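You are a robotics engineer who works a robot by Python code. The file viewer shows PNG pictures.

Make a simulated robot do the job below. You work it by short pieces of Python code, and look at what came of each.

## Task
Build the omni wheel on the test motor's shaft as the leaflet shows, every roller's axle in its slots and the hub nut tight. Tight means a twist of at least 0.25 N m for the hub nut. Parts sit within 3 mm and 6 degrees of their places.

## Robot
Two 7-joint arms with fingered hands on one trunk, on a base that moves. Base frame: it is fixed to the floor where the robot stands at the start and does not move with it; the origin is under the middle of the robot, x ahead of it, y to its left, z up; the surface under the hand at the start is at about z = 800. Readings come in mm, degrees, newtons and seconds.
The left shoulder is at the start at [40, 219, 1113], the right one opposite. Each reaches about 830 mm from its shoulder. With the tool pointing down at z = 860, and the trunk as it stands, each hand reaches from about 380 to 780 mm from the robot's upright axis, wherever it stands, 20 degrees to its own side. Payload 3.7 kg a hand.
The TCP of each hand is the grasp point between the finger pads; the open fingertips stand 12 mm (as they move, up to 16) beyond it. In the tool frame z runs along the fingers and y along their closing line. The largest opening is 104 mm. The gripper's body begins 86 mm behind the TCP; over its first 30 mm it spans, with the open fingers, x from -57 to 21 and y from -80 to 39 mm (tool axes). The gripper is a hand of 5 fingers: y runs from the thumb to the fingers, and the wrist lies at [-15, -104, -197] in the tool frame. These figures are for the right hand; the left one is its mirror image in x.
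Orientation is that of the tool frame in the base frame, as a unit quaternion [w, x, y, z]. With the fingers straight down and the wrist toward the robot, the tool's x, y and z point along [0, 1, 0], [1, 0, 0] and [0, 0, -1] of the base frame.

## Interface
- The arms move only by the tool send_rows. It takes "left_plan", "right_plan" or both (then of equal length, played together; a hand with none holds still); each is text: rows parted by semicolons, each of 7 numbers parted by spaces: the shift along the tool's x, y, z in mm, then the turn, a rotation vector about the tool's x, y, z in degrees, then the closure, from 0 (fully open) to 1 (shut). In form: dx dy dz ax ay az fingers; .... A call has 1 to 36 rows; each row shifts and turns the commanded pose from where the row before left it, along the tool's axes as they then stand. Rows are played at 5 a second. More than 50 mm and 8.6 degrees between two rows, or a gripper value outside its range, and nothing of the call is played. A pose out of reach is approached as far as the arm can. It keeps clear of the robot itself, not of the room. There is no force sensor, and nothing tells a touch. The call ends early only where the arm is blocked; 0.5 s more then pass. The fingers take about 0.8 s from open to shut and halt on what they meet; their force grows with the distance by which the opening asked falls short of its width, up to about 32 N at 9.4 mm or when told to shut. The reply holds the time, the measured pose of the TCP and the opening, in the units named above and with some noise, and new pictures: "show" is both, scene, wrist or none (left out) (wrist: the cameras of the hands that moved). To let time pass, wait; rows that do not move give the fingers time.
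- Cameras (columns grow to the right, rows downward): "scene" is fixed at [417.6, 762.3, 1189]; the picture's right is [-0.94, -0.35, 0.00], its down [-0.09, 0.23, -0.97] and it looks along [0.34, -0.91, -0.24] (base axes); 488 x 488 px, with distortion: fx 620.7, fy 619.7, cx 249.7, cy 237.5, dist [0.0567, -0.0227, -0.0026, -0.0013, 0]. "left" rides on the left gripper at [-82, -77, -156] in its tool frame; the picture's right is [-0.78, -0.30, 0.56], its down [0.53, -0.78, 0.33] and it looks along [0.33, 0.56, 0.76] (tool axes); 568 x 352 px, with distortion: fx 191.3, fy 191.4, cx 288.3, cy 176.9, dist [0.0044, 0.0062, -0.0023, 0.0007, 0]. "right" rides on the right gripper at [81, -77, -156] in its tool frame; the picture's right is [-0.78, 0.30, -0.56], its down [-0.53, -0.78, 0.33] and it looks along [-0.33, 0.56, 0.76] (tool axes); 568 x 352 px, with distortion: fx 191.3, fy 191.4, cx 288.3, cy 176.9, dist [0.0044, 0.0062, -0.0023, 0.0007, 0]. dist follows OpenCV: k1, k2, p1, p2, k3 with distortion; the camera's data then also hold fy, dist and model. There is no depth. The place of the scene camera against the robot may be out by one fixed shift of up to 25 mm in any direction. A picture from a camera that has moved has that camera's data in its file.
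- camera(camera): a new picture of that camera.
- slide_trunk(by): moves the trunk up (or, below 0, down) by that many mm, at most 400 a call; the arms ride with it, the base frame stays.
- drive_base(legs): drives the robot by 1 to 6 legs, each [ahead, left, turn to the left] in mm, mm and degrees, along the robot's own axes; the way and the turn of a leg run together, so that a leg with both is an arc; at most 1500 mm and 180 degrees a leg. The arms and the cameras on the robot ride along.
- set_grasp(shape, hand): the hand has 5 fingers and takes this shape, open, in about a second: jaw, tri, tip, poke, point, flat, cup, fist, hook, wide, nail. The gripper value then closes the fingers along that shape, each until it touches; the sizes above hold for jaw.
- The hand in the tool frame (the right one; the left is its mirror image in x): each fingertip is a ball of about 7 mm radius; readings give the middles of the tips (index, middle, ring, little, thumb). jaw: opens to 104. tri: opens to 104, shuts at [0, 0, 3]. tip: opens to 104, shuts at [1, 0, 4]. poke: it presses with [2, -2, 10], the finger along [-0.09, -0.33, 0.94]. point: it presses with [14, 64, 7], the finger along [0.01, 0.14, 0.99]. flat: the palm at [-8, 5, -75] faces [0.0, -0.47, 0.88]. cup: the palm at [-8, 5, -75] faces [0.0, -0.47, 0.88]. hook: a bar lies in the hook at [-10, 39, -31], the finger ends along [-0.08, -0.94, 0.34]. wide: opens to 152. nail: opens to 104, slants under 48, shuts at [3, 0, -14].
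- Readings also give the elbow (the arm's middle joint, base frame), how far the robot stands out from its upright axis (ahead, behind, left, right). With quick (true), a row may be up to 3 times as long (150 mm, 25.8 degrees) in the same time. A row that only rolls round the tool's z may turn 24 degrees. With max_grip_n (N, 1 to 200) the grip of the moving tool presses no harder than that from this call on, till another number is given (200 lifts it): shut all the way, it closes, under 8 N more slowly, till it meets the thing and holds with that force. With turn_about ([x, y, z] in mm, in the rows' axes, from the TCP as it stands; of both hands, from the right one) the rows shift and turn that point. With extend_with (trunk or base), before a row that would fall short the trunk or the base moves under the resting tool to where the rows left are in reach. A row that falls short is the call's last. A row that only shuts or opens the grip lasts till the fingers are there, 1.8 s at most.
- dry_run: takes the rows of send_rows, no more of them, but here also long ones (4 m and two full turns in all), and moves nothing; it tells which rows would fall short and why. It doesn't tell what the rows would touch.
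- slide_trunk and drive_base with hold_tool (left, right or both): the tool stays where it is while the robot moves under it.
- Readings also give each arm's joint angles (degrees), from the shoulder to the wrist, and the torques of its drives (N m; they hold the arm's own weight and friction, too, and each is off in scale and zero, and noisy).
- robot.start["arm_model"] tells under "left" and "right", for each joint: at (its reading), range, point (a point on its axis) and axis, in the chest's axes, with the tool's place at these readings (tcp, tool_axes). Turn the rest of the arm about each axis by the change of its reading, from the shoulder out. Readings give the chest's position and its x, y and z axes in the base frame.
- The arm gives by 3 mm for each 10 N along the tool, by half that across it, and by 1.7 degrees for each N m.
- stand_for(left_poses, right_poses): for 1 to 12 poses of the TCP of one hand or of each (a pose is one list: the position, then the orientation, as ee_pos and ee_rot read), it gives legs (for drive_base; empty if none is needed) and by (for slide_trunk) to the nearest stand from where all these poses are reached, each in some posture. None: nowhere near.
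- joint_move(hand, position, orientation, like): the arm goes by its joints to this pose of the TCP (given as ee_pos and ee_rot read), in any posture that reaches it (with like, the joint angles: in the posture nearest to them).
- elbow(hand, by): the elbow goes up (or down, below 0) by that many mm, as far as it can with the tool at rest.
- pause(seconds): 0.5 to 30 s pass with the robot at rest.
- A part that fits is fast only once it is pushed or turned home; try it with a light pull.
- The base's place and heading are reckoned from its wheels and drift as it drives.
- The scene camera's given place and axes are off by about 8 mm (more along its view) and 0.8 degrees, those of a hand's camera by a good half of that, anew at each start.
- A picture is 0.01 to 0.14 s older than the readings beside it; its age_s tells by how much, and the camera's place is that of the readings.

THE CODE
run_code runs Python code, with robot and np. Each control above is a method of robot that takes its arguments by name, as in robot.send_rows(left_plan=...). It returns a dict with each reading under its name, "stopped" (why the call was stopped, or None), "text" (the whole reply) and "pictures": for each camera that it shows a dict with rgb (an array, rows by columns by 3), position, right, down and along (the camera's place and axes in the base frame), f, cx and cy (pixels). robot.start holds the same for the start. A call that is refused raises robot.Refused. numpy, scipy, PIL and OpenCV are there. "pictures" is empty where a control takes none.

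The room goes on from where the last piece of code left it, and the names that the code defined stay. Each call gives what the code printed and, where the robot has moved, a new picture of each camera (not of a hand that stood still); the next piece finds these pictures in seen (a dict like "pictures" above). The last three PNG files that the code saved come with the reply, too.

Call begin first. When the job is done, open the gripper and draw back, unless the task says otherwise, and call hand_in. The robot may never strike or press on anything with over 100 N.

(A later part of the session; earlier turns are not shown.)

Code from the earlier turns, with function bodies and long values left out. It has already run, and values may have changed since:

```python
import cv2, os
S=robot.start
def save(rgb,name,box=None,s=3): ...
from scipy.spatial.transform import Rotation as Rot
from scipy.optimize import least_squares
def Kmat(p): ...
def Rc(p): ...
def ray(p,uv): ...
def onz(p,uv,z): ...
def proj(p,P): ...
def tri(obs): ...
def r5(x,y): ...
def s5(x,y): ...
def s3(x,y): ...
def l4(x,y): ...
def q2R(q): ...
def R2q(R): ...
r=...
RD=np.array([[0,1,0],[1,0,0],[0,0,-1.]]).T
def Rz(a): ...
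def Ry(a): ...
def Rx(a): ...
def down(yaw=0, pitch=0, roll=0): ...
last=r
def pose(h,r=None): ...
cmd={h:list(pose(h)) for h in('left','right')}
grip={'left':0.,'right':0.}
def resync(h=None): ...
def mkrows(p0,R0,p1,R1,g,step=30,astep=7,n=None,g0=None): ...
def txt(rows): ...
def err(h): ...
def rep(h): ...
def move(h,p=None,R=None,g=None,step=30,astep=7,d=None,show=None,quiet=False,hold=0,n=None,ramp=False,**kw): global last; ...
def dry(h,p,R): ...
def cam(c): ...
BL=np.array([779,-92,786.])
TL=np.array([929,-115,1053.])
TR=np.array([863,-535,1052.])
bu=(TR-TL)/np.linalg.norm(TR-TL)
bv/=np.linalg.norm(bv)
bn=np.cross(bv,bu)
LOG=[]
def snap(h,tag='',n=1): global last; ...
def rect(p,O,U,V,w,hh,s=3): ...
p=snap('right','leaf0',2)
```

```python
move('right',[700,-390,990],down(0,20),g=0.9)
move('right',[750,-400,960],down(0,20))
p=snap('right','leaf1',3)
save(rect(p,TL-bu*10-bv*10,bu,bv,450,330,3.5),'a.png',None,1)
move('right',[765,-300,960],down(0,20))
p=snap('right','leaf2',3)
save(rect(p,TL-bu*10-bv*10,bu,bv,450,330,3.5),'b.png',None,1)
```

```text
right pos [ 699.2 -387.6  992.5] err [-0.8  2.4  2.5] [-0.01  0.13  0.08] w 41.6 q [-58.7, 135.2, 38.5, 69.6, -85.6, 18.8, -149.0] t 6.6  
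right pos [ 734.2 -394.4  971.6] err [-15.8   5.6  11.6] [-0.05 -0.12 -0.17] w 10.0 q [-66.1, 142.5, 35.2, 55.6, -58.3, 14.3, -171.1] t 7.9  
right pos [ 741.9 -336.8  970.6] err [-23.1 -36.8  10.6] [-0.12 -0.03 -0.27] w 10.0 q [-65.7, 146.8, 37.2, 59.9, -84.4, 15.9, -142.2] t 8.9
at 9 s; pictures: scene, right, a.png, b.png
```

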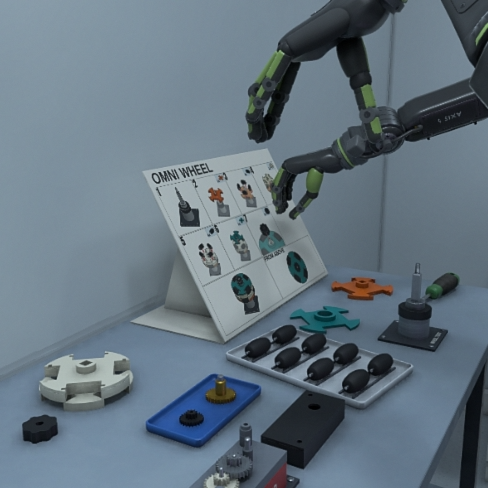

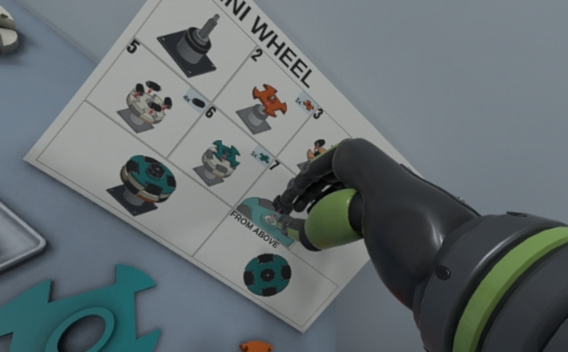

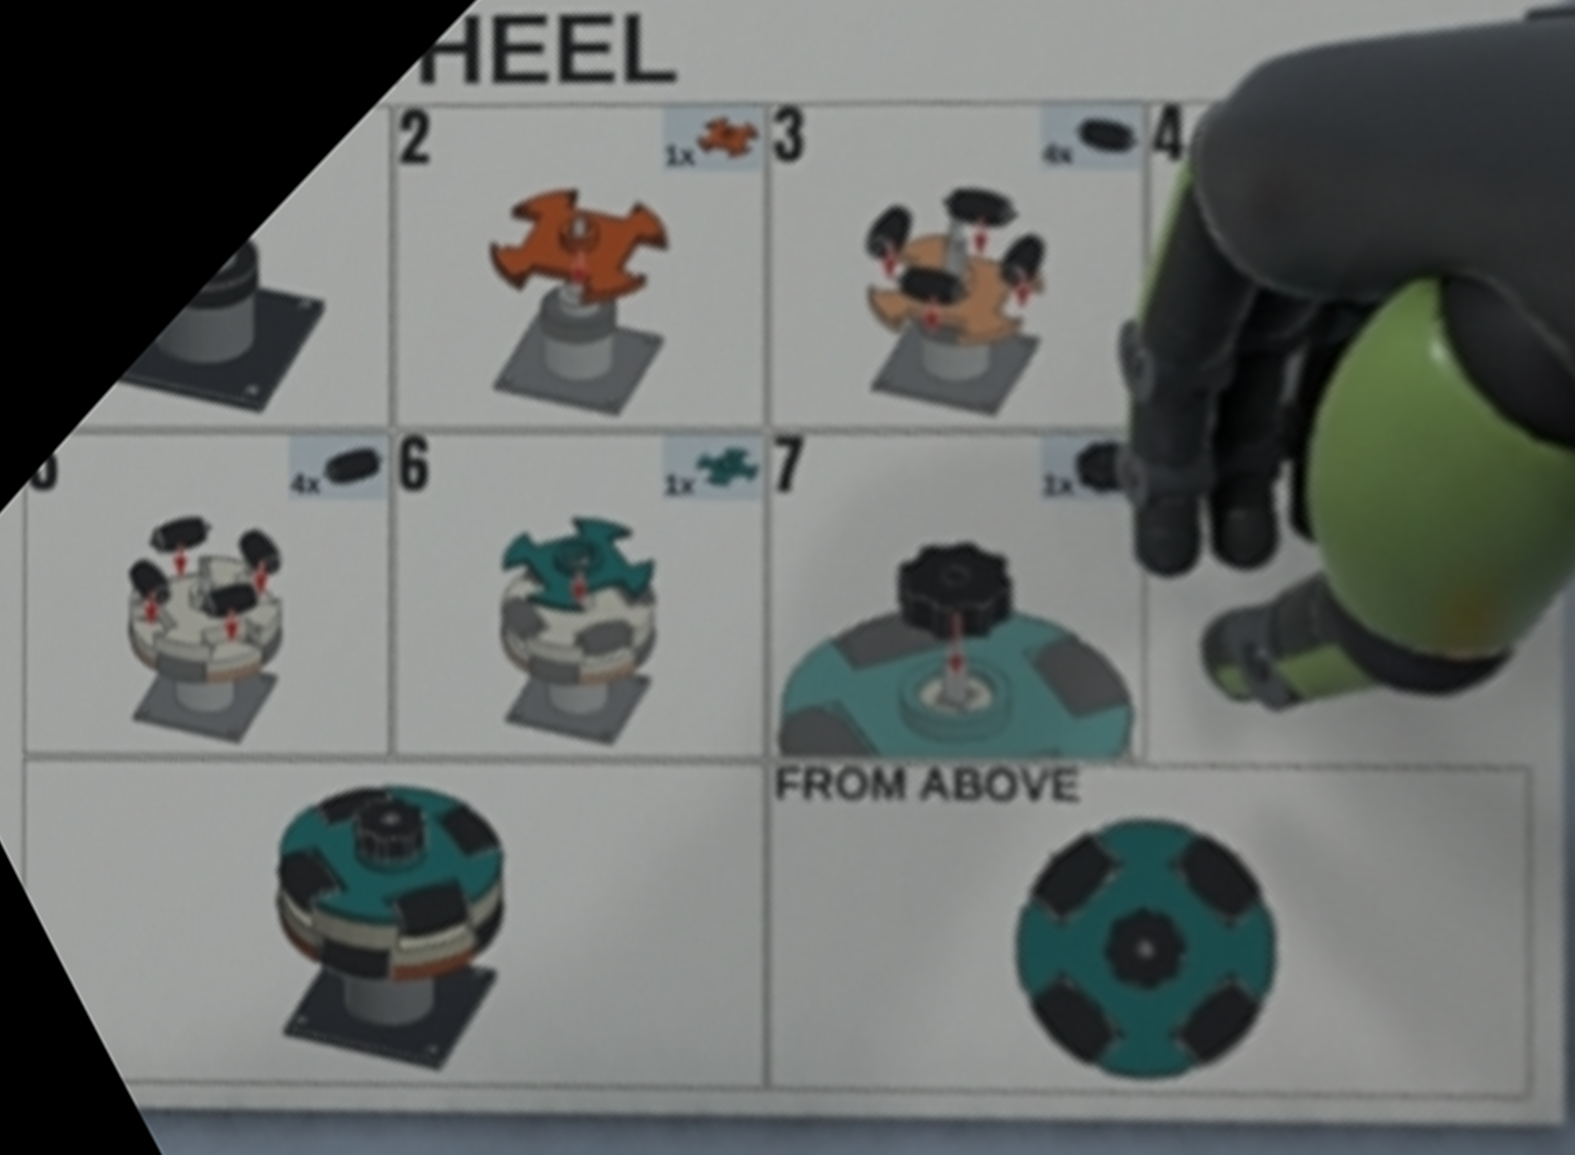

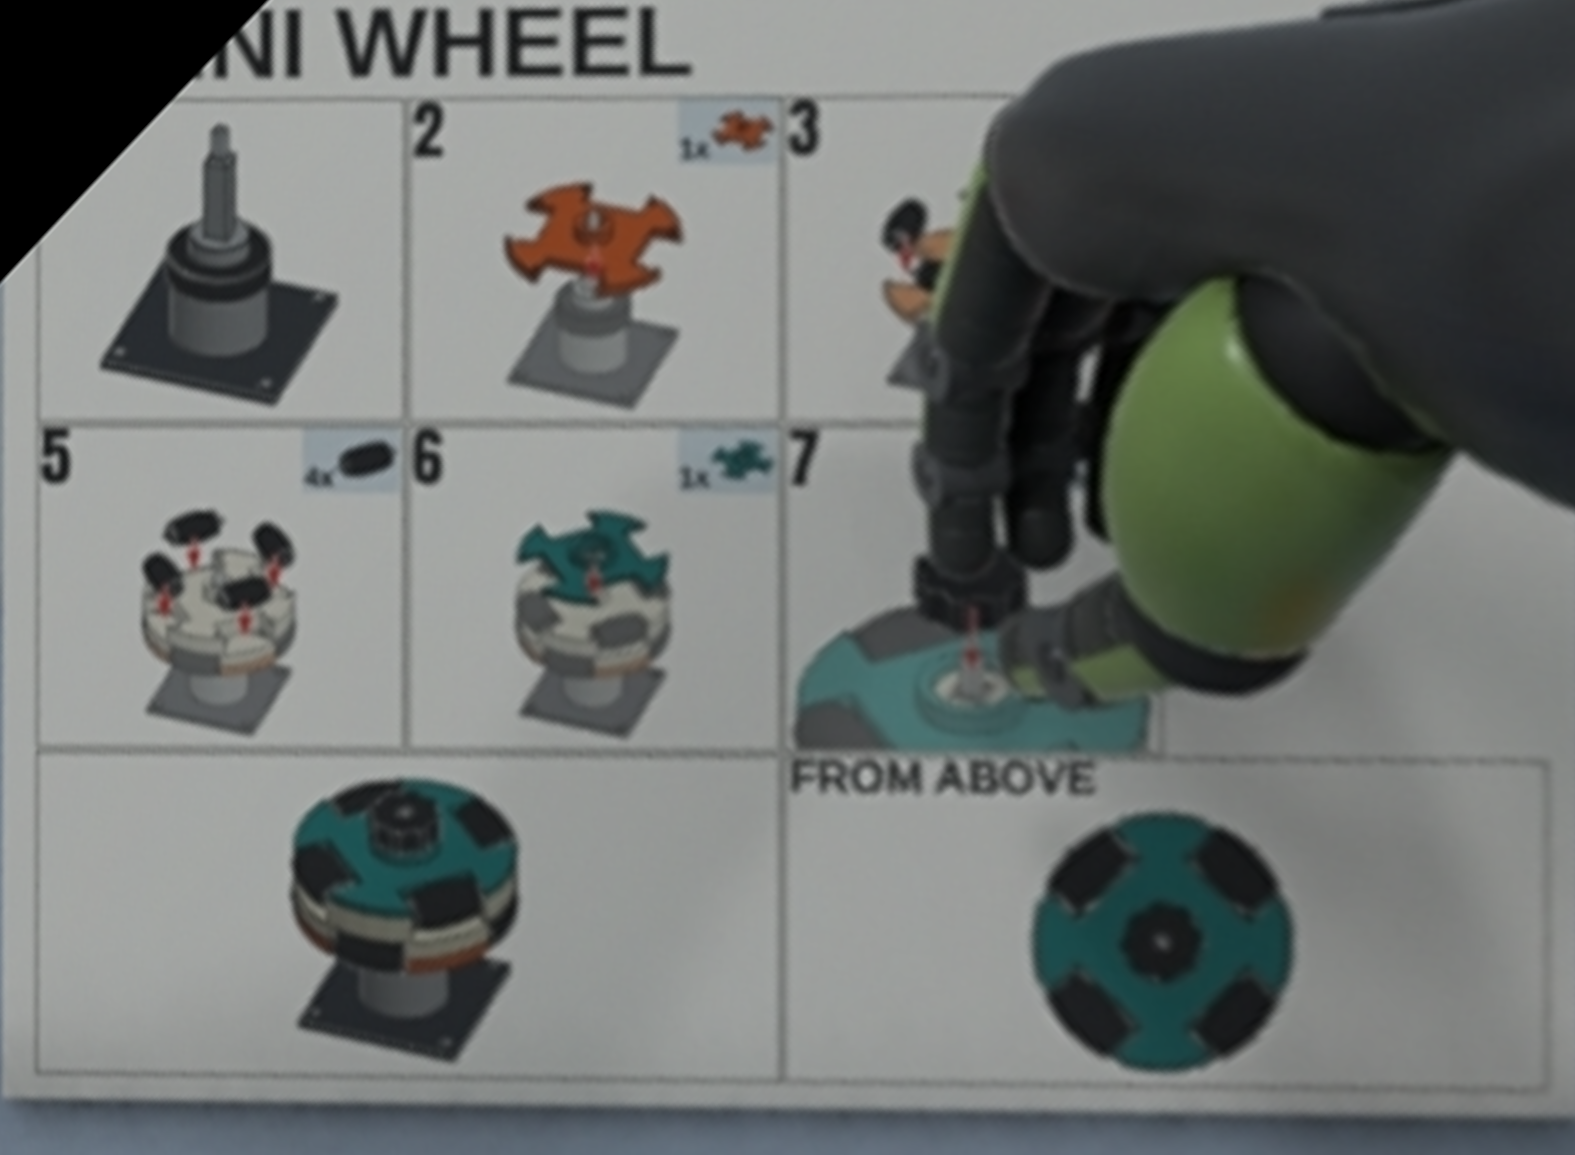

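```python
print(last['text']); print(last.keys())
AM=S['arm_model']
def fk(h,q,full=False):
    m=AM[h]; R=np.eye(3); t=np.zeros(3); pts=[];axs=[]
    for i in range(7):
        a=np.array(m['axis'][i]);a=a/np.linalg.norm(a); p=np.array(m['point'][i])
        pts.append(R@p+t);axs.append(R@a)
        Ri=Rot.from_rotvec(a*np.radians(q[i]-m['at'][i])).as_matrix()
        t=R@(p-Ri@p)+t; R=R@Ri
    P=R@np.array(m['tcp'])+t; RR=R@np.array(m['tool_axes']).T
    return (P,RR,np.array(pts),np.array(axs)) if full else (P,RR)
def chest(r=None):
    r=r or last
    return np.array(r['chest position']),np.array(r['chest axes']).T
def fkw(h,q,r=None):
    c,C=chest(r); P,R=fk(h,q); return c+C@P,C@R
for h in('left','right'):
    P,R=fkw(h,last[h+'_joint angles']); print(P-pose(h)[0],np.degrees(Rot.from_matrix(R@pose(h)[1].T).as_rotvec()))
```

```text
time_s: 8.9
left_ee_pos: [579.4, 111.0, 1149.5]
left_ee_rot: [-0.002, 0.707, 0.707, -0.001]
left_width: 103.5
left_shape: jaw
left_fingertips: [[-6.5, 57.7, 3.2], [11.2, 58.6, 5.0], [28.0, 59.9, 0.3], [42.7, 57.0, -18.8], [0.6, -58.8, 1.8]]
left_joint angles: [97.4, 20.0, -53.8, 77.7, 56.3, -105.6, 43.9]
left_joint torques: [15.67, -2.89, 5.1, 2.18, -0.87, 0.57, 0.07]
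left_elbow: [341.9, 310.8, 1165.8]
right_ee_pos: [741.9, -336.8, 970.6]
right_ee_rot: [0.124, 0.698, 0.695, 0.122]
right_width: 10.0
right_shape: jaw
right_fingertips: [[6.1, 11.7, 3.5], [-11.6, 11.4, 3.8], [-27.1, 12.8, 0.4], [-43.1, 14.4, -12.1], [0.7, -13.0, 3.2]]
right_joint angles: [-65.7, 146.8, 37.2, 59.9, -84.4, 15.9, -142.2]
right_joint torques: [17.98, 3.07, 4.47, -4.39, 0.07, -0.71, 0.15]
right_elbow: [294.1, -383.7, 1211.2]
right hand out of reach, approached as far as the arm can: row 3 (row 3: joint 1, 2 at its end (1 is at the shoulder); short by 17.0 mm and 0.0 degrees)
right joints allow a turn about the tool's z of: [0.0, 0.0]
trunk travel left (down, up): [-350.0, 121.0]
robot x, y, heading: [-2.9, -1.1, -0.1]
stands out: [782.0, 373.0, 391.0, 460.0]
chest position: [4.0, -1.5, 1112.5]
chest axes: [[1.0, -0.0001, -0.003], [0.0001, 1.0, 0.0009], [0.003, -0.0009, 1.0]]
dict_keys(['stopped', 'text', 'time_s', 'left_ee_pos', 'left_ee_rot', 'left_width', 'left_shape', 'left_fingertips', 'left_joint angles', 'left_joint torques', 'left_elbow', 'right_ee_pos', 'right_ee_rot', 'right_width', 'right_shape', 'right_fingertips', 'right_joint angles', 'right_joint torques', 'right_elbow', 'right hand out of reach, approached as far as the arm can', "right joints allow a turn about the tool's z of", 'trunk travel left (down, up)', 'robot x, y, heading', 'stands out', 'chest position', 'chest axes', 'pictures'])
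[-0.59  0.58  1.27] [-0.1  -0.21 -0.02]
[-0.2   0.65  2.99] [-0.16 -0.2   0.05]
at 9 s; pictures: none, as the robot has not moved
```

```python
def ik(h,P,R,q0,cz=None,w0=1e-3,base=None):
    c,C=chest()
    if cz is not None: c=np.array([c[0],c[1],cz])
    if base is not None: c=np.array([base[0],base[1],c[2]]);C=Rz(base[2])
    Pl=C.T@(np.array(P)-c);Rl=C.T@R
    rg=np.array(AM[h]['range']); q=np.clip(np.array(q0,float),rg[:,0]+1,rg[:,1]-1)
    for it in range(60):
        p,r,pts,axs=fk(h,q,True)
        e=np.r_[(Pl-p)/300,Rot.from_matrix(Rl@r.T).as_rotvec()]
        if np.linalg.norm(e)<1e-4: break
        J=np.vstack([np.cross(axs,p-pts).T/300,axs.T])
        dq=J.T@np.linalg.solve(J@J.T+1e-3*np.eye(6),e)
        m=np.abs(dq).max()
        if m>0.4: dq*=0.4/m
        q=np.clip(q+np.degrees(dq),rg[:,0],rg[:,1])
    return q,np.linalg.norm(e),c+C@pts[3]
def margin(h,q):
    rg=np.array(AM[h]['range']); return np.min(np.minimum(q-rg[:,0],rg[:,1]-q))
def postures(h,P,R,N=40,**k):
    rg=np.array(AM[h]['range']);rs=np.random.RandomState(0);out=[]
    for i in range(N):
        q,e,el=ik(h,P,R,rs.uniform(rg[:,0],rg[:,1]),**k)
        if e<1e-3: out.append((margin(h,q),q,el))
    out.sort(key=lambda x:-x[0]); return out
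for o in postures('right',[500,-224,900],down(0),60): print(round(o[0]),o[1].round(),o[2].round())
```

```text
27 [ 78.  58. -78. 117.  53. -75.  61.] [ 225. -477. 1078.]
27 [ 59.  53. -54. 117.  48. -85.  53.] [ 223. -463. 1018.]
27 [ 82.  58. -83. 117.  54. -73.  63.] [ 225. -478. 1090.]
24 [  50.   48.  -42.  117. -137.   91. -133.] [ 222. -445.  979.]
22 [ 46.  45. -37. 117.  41. -93.  44.] [ 222. -435.  963.]
16 [ 120.   51. -131.  117.   60.  -53.   78.] [ 232. -457. 1207.]
15 [  40.   37.  -26.  117. -145.  100. -144.] [ 222. -403.  926.]
13 [  38.   34.  -23.  117. -148.  102. -147.] [ 223. -390.  914.]
13 [  38.   33.  -22.  117. -148.  102. -147.] [ 223. -387.  912.]
11 [ 124.   49. -136.  117. -119.   49. -100.] [ 233. -449. 1223.]
10 [  36.   28.  -17.  117.   27. -105.   27.] [ 223. -362.  894.]
10 [  36.   28.  -17.  117.   27. -105.   27.] [ 223. -362.  894.]
10 [  36.   27.  -16.  117.   26. -105.   26.] [ 223. -359.  892.]
9 [  35.   26.  -16.  117.   26. -106.   26.] [ 223. -356.  890.]
8 [-48. 139.  31. 117.  61. -40.  87.] [ 237. -420. 1265.]
7 [  34.   21.  -11.  117.   21. -108.   20.] [ 224. -328.  876.]
6 [  33.   17.   -8.  117.   17. -109.   16.] [ 225. -311.  869.]
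4 [  34.   20.  -10.  117. -160.  108. -161.] [ 224. -324.  875.]
4 [  34.  -11.   12.  117.  -11. -111.  -17.] [ 233. -162.  865.]
3 [  33.   -2.    5.  117.   -1. -112.   -6.] [ 230. -211.  856.]
1 [  38.  -22.   21.  117.  -22. -108.  -30.] [ 237. -105.  889.]
0 [ 131.   43. -147.  117. -119.   42.  -94.] [ 236. -426. 1257.]
0 [  33.   16.   -7.  117. -164.  110. -166.] [ 225. -304.  867.]
0 [ 38. -23.  22. 117. 157. 107. 150.] [ 238. -102.  891.]
0 [  38.  -23.   22.  117.  -23. -107.  -30.] [ 237. -102.  891.]
0 [  38.  -23.   22.  117.  -23. -107.  -30.] [ 237. -102.  891.]
0 [  38.  -23.   22.  117.  -23. -107.  -30.] [ 237. -102.  891.]
0 [ 38. -23.  22. 117. 157. 107. 150.] [ 238. -102.  891.]
0 [-66. 126.  57. 117.  59. -57.  75.] [ 230. -466. 1185.]
0 [ -66.  126.   57.  117. -121.   57. -105.] [ 231. -465. 1185.]
0 [ 35. -16.  16. 117. 164. 110. 158.] [ 235. -136.  874.]
0 [-43. 147.  22. 117.  60. -32.  95.] [ 240. -386. 1298.]
0 [  38.  -23.   22.  117.  -23. -107.  -30.] [ 237. -102.  891.]
0 [ 38. -23.  22. 117. 157. 107. 150.] [ 238. -102.  891.]
0 [ 38. -23.  22. 117. 157. 107. 150.] [ 238. -102.  891.]
0 [ 38. -23.  22. 117. 157. 107. 150.] [ 238. -102.  891.]
0 [  38.  -23.   22.  117.  -23. -107.  -30.] [ 237. -102.  891.]
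at 9 s; pictures: none, as the robot has not moved
```

```python
def short(r):
    return [k+': '+str(r[k]) for k in r if 'out of reach' in k or 'short' in k or 'fell' in k]
def move(h,p=None,R=None,g=None,step=30,astep=7,d=None,show=None,quiet=False,hold=0,n=None,ramp=False,**kw):
    global last
    p0,R0=cmd[h]
    p1=p0.copy() if p is None else np.array(p,float)
    if d is not None: p1=p1+np.array(d,float)
    R1=R0 if R is None else R
    g0=grip[h]
    if g is not None: grip[h]=g
    rows=mkrows(p0,R0,p1,R1,grip[h],step,astep,n,g0 if ramp else None)+[[0]*6+[grip[h]]]*hold
    for i in range(0,len(rows),36):
        a={h+'_plan':txt(rows[i:i+36])}
        if show and i+36>=len(rows): a['show']=show
        last=robot.send_rows(**a,**kw)
        if last['stopped'] or short(last): break
    cmd[h]=[p1,R1]
    if not quiet or last['stopped'] or short(last): rep(h)
    if last['stopped'] or short(last):
        resync(h); raise RuntimeError('stopped: '+str(last['stopped'])+str(short(last)))
    return last
resync('right')
move('right',[620,-350,1060],down(0,10))
move('right',[480,-350,1130],down(0,0))
q,e,el=ik('right',[480,-330,1130],down(0),[70,56,-68,117,50,-80,57]);print(q,e,el)
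for o in postures('right',[480,-330,1130],down(0),30)[:8]: print(round(o[0]),o[1].round(),o[2].round())
```

```text
right pos [ 619.9 -348.6 1060.9] err [-0.1  1.4  0.9] [ 0.32 -0.23  0.03] w 10.0 q [-40.2, 133.3, 34.9, 84.5, -79.8, 37.3, -148.0] t 10.6  
right pos [ 477.3 -349.2 1129.5] err [-2.7  0.8 -0.5] [-0.08 -0.57  0.24] w 10.0 q [-14.2, 123.7, 31.2, 101.2, -73.1, 62.2, -150.2] t 12.2  
[ 95.73  61.57 -54.42 101.42  77.25 -99.92  34.2 ] 7.649332666248519e-06 [ 203.37 -491.5  1139.87]
28 [-29. 119.  52. 101.  98. -72.  35.] [ 131. -490. 1253.]
27 [ 143.   63. -116.  101.  -85.   77. -144.] [ 142. -496. 1232.]
25 [-41. 116.  69. 101.  93. -79.  36.] [ 147. -498. 1224.]
21 [ 149.   62. -124.  101.  -83.   74. -145.] [ 135. -492. 1246.]
20 [-16. 127.  32. 101. 108. -61.  32.] [ 111. -468. 1298.]
19 [-15. 128.  30. 101. 109. -60.  32.] [ 108. -465. 1303.]
14 [  94.   61.  -52.  101. -104.  101. -146.] [ 207. -490. 1135.]
12 [  90.   59.  -47.  101. -106.  103. -147.] [ 214. -486. 1127.]
at 12 s; pictures: scene, right
```

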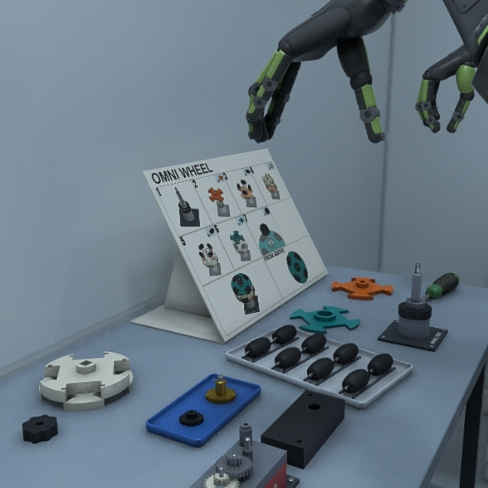

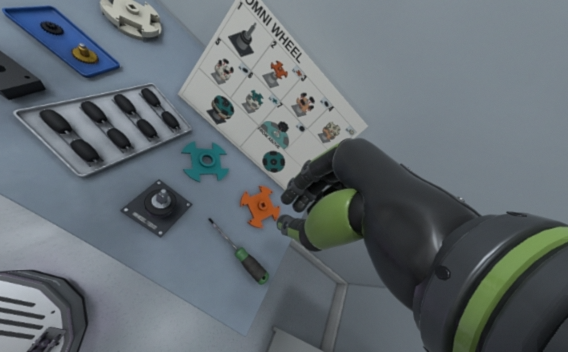

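```python
def jmove(h,P,R,like=None):
    global last
    a=dict(hand=h,position=[float(v) for v in P],orientation=[float(v) for v in R2q(R)])
    if like is not None: a['like']=[float(v) for v in like]
    last=robot.joint_move(**a); cmd[h]=[np.array(P,float),R]; rep(h); return last
q,e,el=ik('right',[450,-330,1130],down(0),[100,62,-66,105,75,-92,40]);print(q,e,el)
jmove('right',[450,-330,1130],down(0),q); print(last['text'])
```

```text
[103.28  67.31 -62.8  107.37  82.94 -97.5   37.45] 2.9422724553281106e-07 [ 173.04 -506.08 1152.57]
right pos [ 449.3 -330.9 1130.1] err [-0.7 -0.9  0.1] [ 0.08 -0.08  0.16] w 10.0 q [100.6, 67.0, -59.0, 107.6, 82.3, -99.0, 37.3] t 18.0  
time_s: 18.0
left_ee_pos: [579.1, 111.2, 1149.6]
left_ee_rot: [-0.002, 0.707, 0.707, -0.001]
left_width: 103.5
left_shape: jaw
left_fingertips: [[-6.5, 57.7, 3.2], [11.2, 58.6, 5.0], [28.0, 59.9, 0.3], [42.7, 57.0, -18.8], [0.6, -58.8, 1.8]]
left_joint angles: [97.4, 20.1, -53.9, 77.6, 56.3, -105.5, 43.8]
left_joint torques: [15.67, -3.06, 5.81, 2.32, -0.85, 0.55, 0.1]
left_elbow: [339.6, 312.8, 1162.3]
right_ee_pos: [449.3, -330.9, 1130.1]
right_ee_rot: [0.0, 0.706, 0.708, 0.001]
right_width: 10.0
right_shape: jaw
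right_fingertips: [[6.1, 11.7, 3.5], [-11.6, 11.4, 3.8], [-27.1, 12.8, 0.4], [-43.1, 14.4, -12.1], [0.7, -13.0, 3.2]]
right_joint angles: [100.6, 67.0, -59.0, 107.6, 82.3, -99.0, 37.3]
right_joint torques: [10.84, -1.79, 5.3, -1.04, -0.25, 0.61, 0.16]
right_elbow: [176.1, -503.0, 1148.1]
trunk travel left (down, up): [-350.0, 121.0]
robot x, y, heading: [-2.9, -1.1, -0.1]
stands out: [655.0, 373.0, 391.0, 579.0]
chest position: [2.5, -0.1, 1112.8]
chest axes: [[1.0, 0.0, -0.0021], [0.0, 1.0, 0.0011], [0.0021, -0.0011, 1.0]]
at 18 s; pictures: scene, right
```

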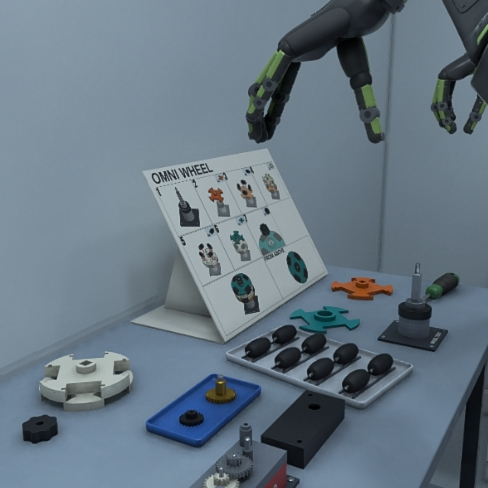

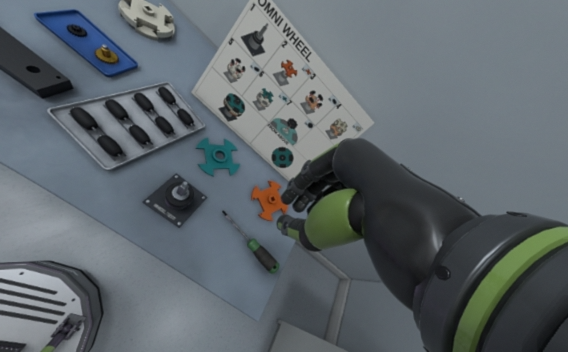

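```python
def ok(h,p,R):
    p0,R0=cmd[h]
    rows=mkrows(p0,R0,np.array(p,float),R,grip[h],50,8)
    if len(rows)>36: rows=mkrows(p0,R0,np.array(p,float),R,grip[h],n=36)
    r=robot.dry_run(**{h+'_plan':txt(rows)})
    if 'every row is in reach' in r['text']: return True
    print('DRY',r['text'].split('\n')[0]); return False
def go(h,p,R=None,**k):
    R=cmd[h][1] if R is None else R
    if not ok(h,p,R): raise RuntimeError('not in reach')
    return move(h,p,R,**k)
snap('right','cal',2)
go('right',[620,-480,1020],down(-10,10),hold=1); snap('right','cal',2)
go('right',[715,-530,950],down(-10,20),hold=1); p=snap('right','cal',3)
save(rect(p,TL-bu*10-bv*10+bu*200,bu,bv,250,230,5),'a.png',None,1)
```

```text
right pos [ 619.9 -479.6 1018.3] err [-0.1  0.4 -1.7] [0.15 0.14 0.08] w 10.0 q [83.2, 62.6, -63.3, 73.6, 65.6, -64.1, 19.8] t 20.3  
right pos [ 714.6 -529.6  950.6] err [-0.4  0.4  0.6] [-0.02  0.05 -0.14] w 10.0 q [77.4, 47.6, -60.0, 40.5, 69.3, -39.4, -0.7] t 22.0
at 22 s; pictures: scene, right, a.png
```

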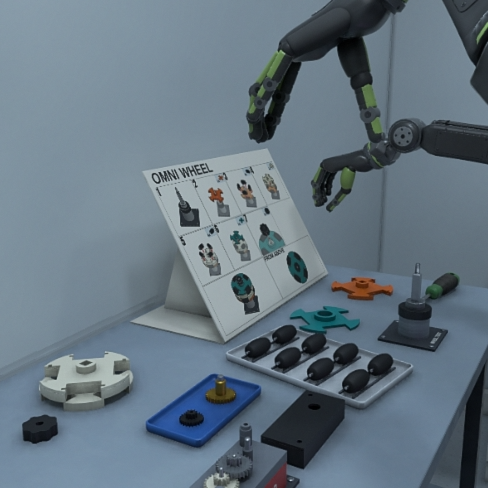

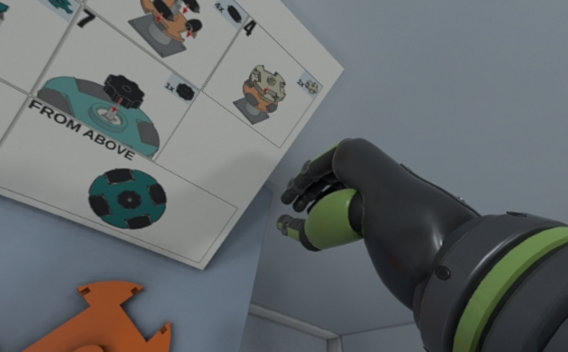

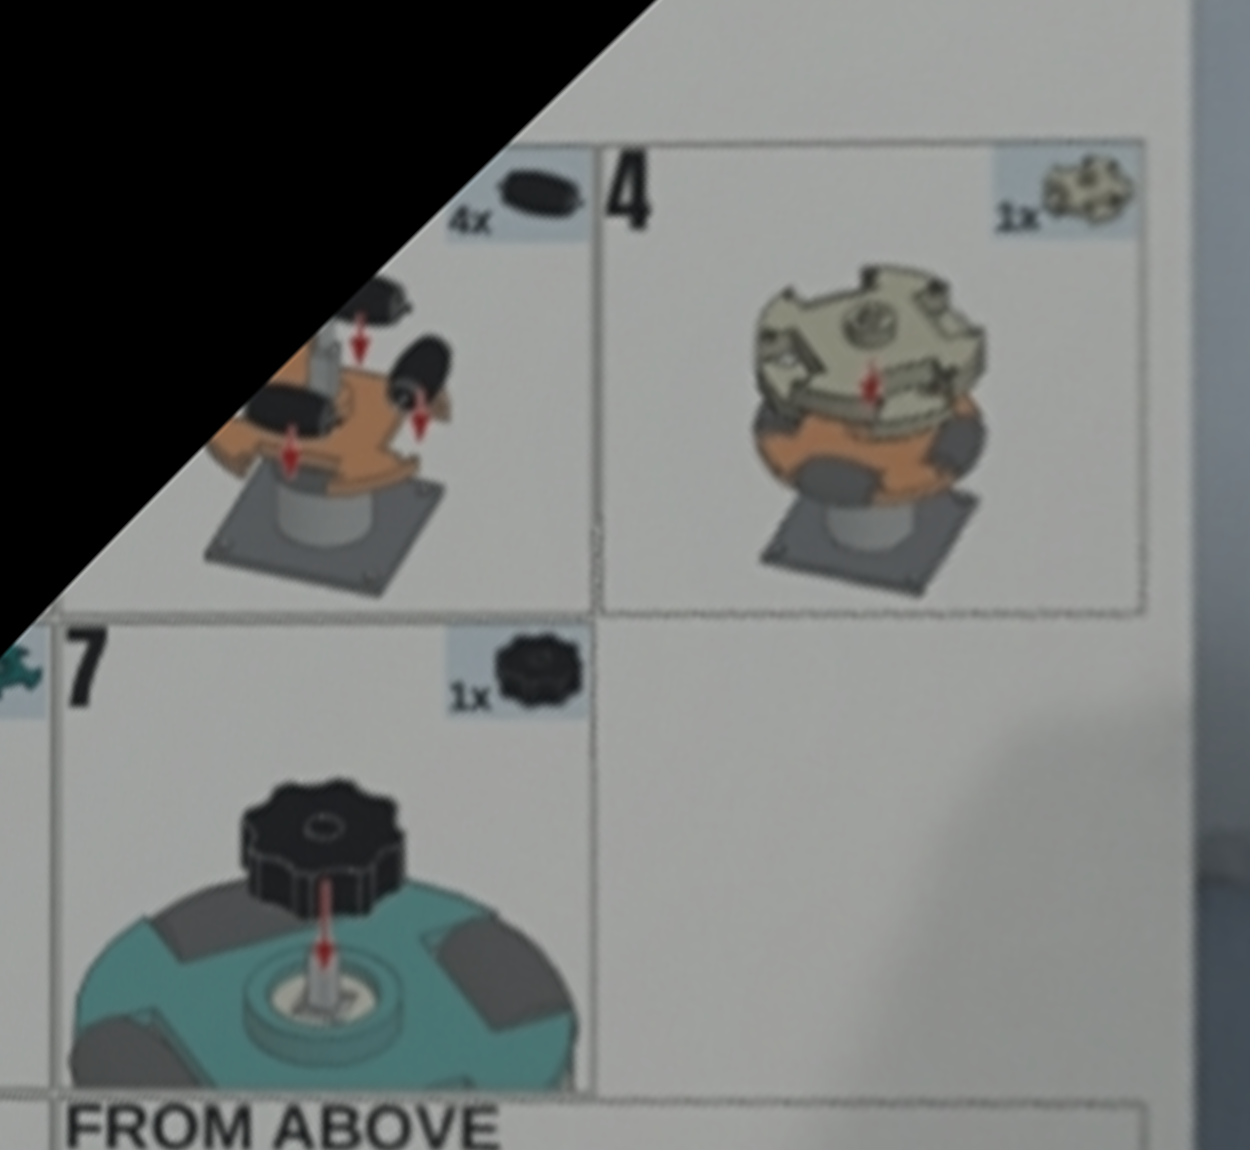

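```python
views=[([660,-430,980],down(-35,10)),([640,-380,980],down(-10,0,15)),([680,-360,1000],down(10,25,0)),([660,-300,1000],down(35,10,0)),([660,-260,1000],down(60,5,0)),([640,-300,1020],down(30,0,-20)),([680,-330,1000],down(0,30,-15)),([600,-330,980],down(0,5,0)),([560,-330,970],down(-25,0,0)),([540,-300,970],down(20,0,0))]
for P,R in views:
    try:
        go('right',P,R,hold=1); snap('right','cal',2)
    except RuntimeError as e: print(P,e)
ims=[p['rgb'] for p in LOG[-10:]]
while len(ims)<12: ims.append(ims[0]*0)
save(np.vstack([np.hstack(ims[i:i+3]) for i in range(0,12,3)]),'a.png',None,1)
```

```text
right pos [ 658.9 -429.9  979.9] err [-1.1  0.1 -0.1] [-0.19 -0.06  0.13] w 10.0 q [80.8, 49.0, -66.8, 72.6, 40.3, -76.1, 56.1] t 23.5  
right pos [ 641.3 -379.9  980.3] err [1.3 0.1 0.3] [ 0.07 -0.23 -0.09] w 10.0 q [77.5, 52.2, -56.3, 68.2, 71.9, -69.0, 26.1] t 25.2  
right pos [ 680.6 -359.3 1000.9] err [0.6 0.7 0.9] [ 0.07  0.01 -0.18] w 10.0 q [70.6, 54.7, -54.5, 77.7, 65.0, -44.6, 10.3] t 26.7  
right pos [ 659.5 -299.5 1002.5] err [-0.5  0.5  2.5] [ 0.3   0.14 -0.11] w 10.0 q [82.0, 44.4, -58.1, 61.2, 89.7, -66.0, -23.6] t 28.4  
right pos [ 659.4 -258.4 1000.5] err [-0.6  1.6  0.5] [ 0.07 -0.11  0.06] w 10.0 q [88.5, 29.3, -56.6, 35.5, 96.9, -83.2, -55.3] t 29.8  
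right pos [ 639.7 -298.1 1021.2] err [-0.3  1.9  1.2] [ 0.15 -0.18 -0.07] w 10.0 q [86.5, 45.4, -65.9, 79.0, 65.2, -72.9, -5.4] t 31.7  
right pos [ 681.1 -329.  1000.1] err [1.1 1.  0.1] [ 0.13 -0.24  0.22] w 10.0 q [70.9, 49.8, -62.1, 91.3, 22.3, -59.7, 45.7] t 33.5  
right pos [ 599.3 -328.9  980. ] err [-0.7  1.1  0. ] [ 0.16 -0.02  0.09] w 10.0 q [75.8, 56.1, -59.7, 91.2, 60.4, -72.1, 31.5] t 35.2  
right pos [ 559.3 -329.3  969.7] err [-0.7  0.7 -0.3] [ 0.    0.   -0.07] w 10.0 q [76.1, 54.6, -61.2, 99.3, 50.8, -91.4, 60.8] t 36.4  
right pos [ 540.  -299.4  971.6] err [0.  0.6 1.6] [-0.16 -0.03  0.11] w 10.0 q [71.6, 61.0, -56.3, 99.1, 74.4, -72.6, 14.3] t 38.2
at 38 s; pictures: scene, right, a.png
```

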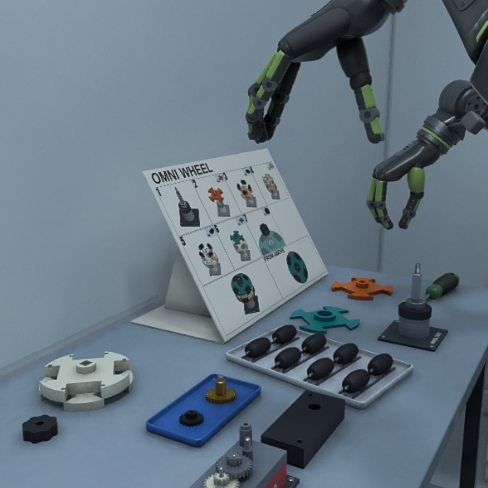

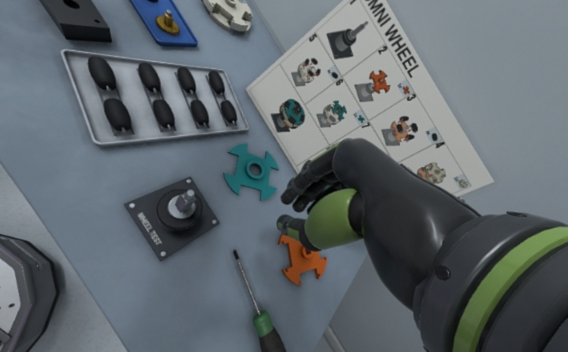

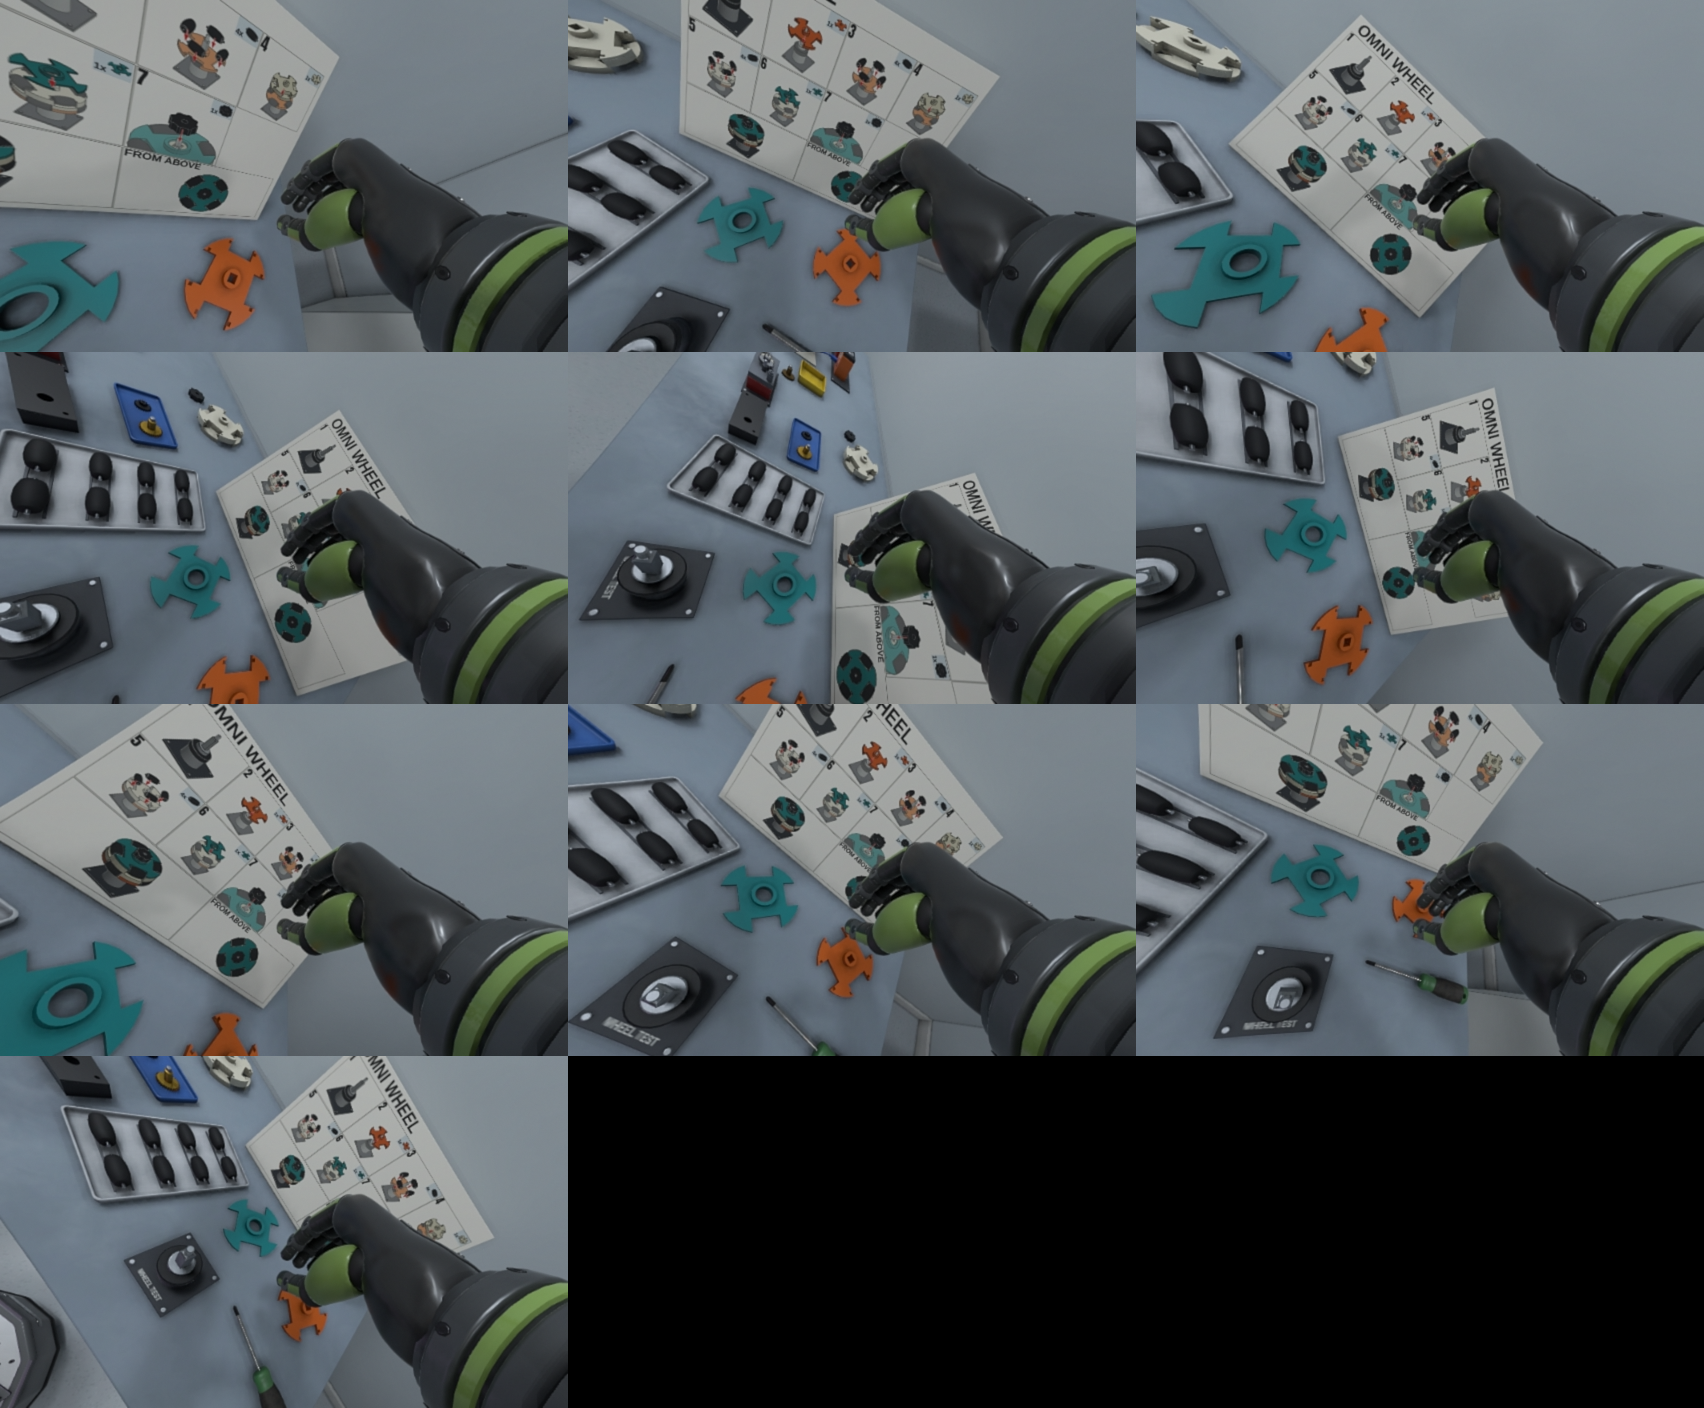

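```python
HM=np.ones((352,568),np.uint8)
cv2.fillPoly(HM,[np.array([(252,290),(258,255),(272,215),(276,185),(292,152),(345,133),(375,138),(410,156),(485,208),(568,206),(568,352),(405,352),(405,310),(365,258),(345,254),(310,266),(272,292)])],0)
HMASK={'right':HM,'left':HM[:,::-1].copy(),'scene':np.ones((488,488),np.uint8)}
CORR={'right':np.zeros(6),'left':np.zeros(6),'scene':np.zeros(6)}
def fix(p,x=None):
    if p.get('fixed'): p=p['raw']
    x=CORR[p['h']] if x is None else x
    R=Rc(p); q=dict(p); q['position']=np.array(p['position'])+R@x[:3]; R2=R@Rot.from_rotvec(np.radians(x[3:6])).as_matrix()
    q['right'],q['down'],q['along']=R2.T; q['fixed']=True; q['raw']=p
    if len(x)>6: q['f']=p['f']*(1+x[6]);q['fy']=p['fy']*(1+x[6]);q['cx']=p['cx']+x[7];q['cy']=p['cy']+x[8]
    return q
def rectg(p,O,U,V,w,hh,s):
    g=cv2.cvtColor(rect(p,O,U,V,w,hh,s),cv2.COLOR_RGB2GRAY).astype(np.float32)
    q=dict(p);m=HMASK[p['h']].copy()*255;m[:2]=0;m[-2:]=0;m[:,:2]=0;m[:,-2:]=0;q['rgb']=m
    return g,rect(q,O,U,V,w,hh,s)>250
def subpix(r,x,y):
    f=lambda a,b,c: 0.5*(a-c)/(a-2*b+c)
    return x+f(r[y,x-1],r[y,x],r[y,x+1]),y+f(r[y-1,x],r[y,x],r[y+1,x])
def match_plane(ps,O,U,V,w,hh,refs,s=1.5,win=18,srch=14,th=0.85,nmax=80):
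    G=[rectg(p,O,U,V,w,hh,s) for p in ps]
    G=[(cv2.GaussianBlur(g,(0,0),1.2),m) for g,m in G]
    tracks=[];used=np.ones(G[0][0].shape,np.uint8)
    for ri in refs:
        g,m=G[ri]; mm=cv2.erode(m.astype(np.uint8),np.ones((2*win+3,2*win+3),np.uint8),borderValue=0)*used
        c=cv2.goodFeaturesToTrack(g,nmax,0.03,win,mask=mm,blockSize=win)
        if c is None: continue
        for x,y in c[:,0].astype(int):
            T=g[y-win:y+win+1,x-win:x+win+1]; ob=[]
            for j,(g2,m2) in enumerate(G):
                W=win+srch
                if y-W<0 or x-W<0 or y+W+1>g2.shape[0] or x+W+1>g2.shape[1]: continue
                r=cv2.matchTemplate(g2[y-W:y+W+1,x-W:x+W+1],T,cv2.TM_CCOEFF_NORMED)
                yy,xx=np.unravel_index(r.argmax(),r.shape)
                if r.max()<th or min(xx,yy)==0 or max(xx,yy)==2*srch: continue
                X,Y=x+xx-srch,y+yy-srch
                if not m2[Y-win:Y+win+1,X-win:X+win+1].all(): continue
                a,b=subpix(r,xx,yy); P=O+U*(x+a-srch)/s+V*(y+b-srch)/s
                ob.append((j,proj(ps[j],P)[0]))
            if len(ob)>=4:
                tracks.append(ob); cv2.circle(used,(int(x),int(y)),win,0,-1)
    return tracks
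def ba(raws,tracks,x0,intr=False,free=False):
    I=np.array([j for t in tracks for j,_ in t]);Kk=np.array([k for k,t in enumerate(tracks) for _ in t])
    p=raws[0];UV=np.array([uv for t in tracks for _,uv in t])
    N=cv2.undistortPoints(UV[:,None,:],Kmat(p),np.array(p['dist'],float))[:,0]
    Rs=np.array([Rc(p) for p in raws]);Ts=np.array([p['position'] for p in raws]);nv=len(raws)
    def solve(x):
        dR=Rot.from_rotvec(np.radians(x[3:6])).as_matrix()
        R=Rs@dR;T=Ts+Rs@x[:3]
        if free:
            z=x[-6*nv:].reshape(nv,6); R=R@Rot.from_rotvec(np.radians(z[:,3:])).as_matrix();T=T+z[:,:3]
        n=N if not intr else (N-x[7:9]/p['f'])/(1+x[6])
        d=np.einsum('nij,nj->ni',R[I],np.c_[n,np.ones(len(n))]);d/=np.linalg.norm(d,axis=1)[:,None]
        M=np.eye(3)-d[:,:,None]*d[:,None,:]
        A=np.zeros((len(tracks),3,3));b=np.zeros((len(tracks),3));np.add.at(A,Kk,M);np.add.at(b,Kk,np.einsum('nij,nj->ni',M,T[I]))
        X=np.linalg.solve(A,b[...,None])[...,0]
        c=np.einsum('nji,nj->ni',R[I],X[Kk]-T[I]); return X,(c[:,:2]/c[:,2:]-n)*p['f']
    def f(x):
        r=solve(x)[1].ravel()/0.15
        r=np.sign(r)*np.sqrt(2*(np.sqrt(1+r*r)-1))
        if free: r=np.r_[r,(x[-6*nv:].reshape(nv,6)/np.array([.4]*3+[.1]*3)).ravel()]
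        return r
    x0=np.r_[x0[:6],np.zeros(3 if intr else 0),np.zeros(6*nv if free else 0)]
    o=least_squares(f,x0,diff_step=None,max_nfev=40); X,r=solve(o.x)
    cov=np.linalg.inv(o.jac.T@o.jac)
    print('x',o.x[:9 if intr else 6],'sd',np.sqrt(np.diag(cov))[:9 if intr else 6],'med',np.median(np.abs(r)),'rms',r.std(),len(tracks),len(I))
    return o.x,X,r,I
raws=[p for p in LOG if p['h']=='right']
ps=[fix(p) for p in raws]
tr=match_plane(ps,TL-bu*10-bv*10,bu,bv,450,330,[1,2,8,5],srch=20)
x,X,r,I=ba(raws,tr,np.zeros(6))
c=X.mean(0);u,s_,vt=np.linalg.svd(X-c);print(c,vt[2],s_/np.sqrt(len(X)))
```

```text
x [-1.14  2.26 -4.35 -0.45 -0.07  0.44] sd [0.08 0.07 0.05 0.01 0.01 0.01] med 0.2459063629444857 rms 0.39824436103358085 130 1285
[ 806.88 -295.83  936.83] [-0.86  0.15  0.49] [99.02 71.75  0.52]
at 38 s; pictures: none, as the robot has not moved
```

```python
CORR['right']=x[:6]
def setboard(X):
    global TL,bu,bv,bn
    c=X.mean(0);n=np.linalg.svd(X-c)[2][2];n*=np.sign(n@bn)
    TL=TL-n*((TL-c)@n);bu=bu-n*(bu@n);bu/=np.linalg.norm(bu);bv=np.cross(bu,n);bv*=-np.sign(bv[2]);bn=n
setboard(X)
ps=[fix(p) for p in raws]
tr=match_plane(ps,TL-bu*10-bv*10,bu,bv,450,330,[1,2,8,5],srch=6)
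EX=np.array([1.,0,0]);EY=np.array([0,1.,0])
def top(p,c,z,w=140,s=5): # picture: up=+x, right=-y
    return rect(p,np.array([c[0]+w/2,c[1]+w/2,z]),-EY,-EX,w,w,s)
ims=[top(ps[i],(580,-300),792,400,1.3) for i in(0,6,9,10,12,13,14,4,3)]
save(np.vstack([np.hstack(ims[i:i+3]) for i in range(0,9,3)]),'a.png',None,1)
x,X,r,I=ba(raws,tr,CORR['right'])
x2,X2,r2,I=ba(raws,tr,CORR['right'],free=True);print(x2[6:].reshape(-1,6))
x3,X3,r3,I=ba(raws,tr,CORR['right'],intr=True,free=True);print(x3[6]*100)
```

```text
x [-1.09  2.24 -4.37 -0.45 -0.08  0.45] sd [0.08 0.07 0.05 0.01 0.01 0.01] med 0.25039904078667974 rms 0.401371659370407 139 1312
x [-1.02  1.41 -5.53 -0.31 -0.15  0.35] sd [0.44 0.42 0.52 0.07 0.06 0.08] med 0.031036292166818538 rms 0.06552259252108832 139 1312
[[-0.23 -0.2   0.04  0.01  0.06 -0.02]
 [ 0.63 -0.21 -0.11  0.05 -0.03  0.02]
 [ 0.35 -0.03 -0.82 -0.05 -0.1  -0.04]
 [ 0.19 -0.05 -0.21 -0.03  0.05  0.02]
 [-0.1  -0.05 -0.34 -0.07 -0.01 -0.05]
 [ 0.23 -0.17 -0.22  0.11 -0.    0.05]
 [-0.06  0.38  1.25 -0.04  0.02  0.01]
 [-1.14  0.54  0.29 -0.06 -0.04  0.03]
 [-0.59 -0.95  0.5   0.   -0.    0.02]
 [-0.82 -0.64  0.24 -0.08  0.01  0.01]
 [-0.4   0.4  -0.26  0.06 -0.08  0.06]
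 [ 0.51 -0.32  0.26 -0.01  0.12  0.05]
 [-0.52  0.82  0.9   0.06 -0.03 -0.06]
 [ 2.42 -0.23 -1.33  0.01  0.03 -0.04]
 [-0.21  0.54 -0.3  -0.07  0.06 -0.02]
 [-0.27  0.18  0.11  0.09 -0.05 -0.03]]
x [-1.93  0.37 -5.57 -0.27 -0.15  0.31  0.   -0.5  -0.44] sd [0.5  0.52 0.65 0.07 0.06 0.08 0.   0.13 0.15] med 0.029632898819355595 rms 0.06343018337008387 139 1312
0.02735251360672685
at 38 s; pictures: a.png
```

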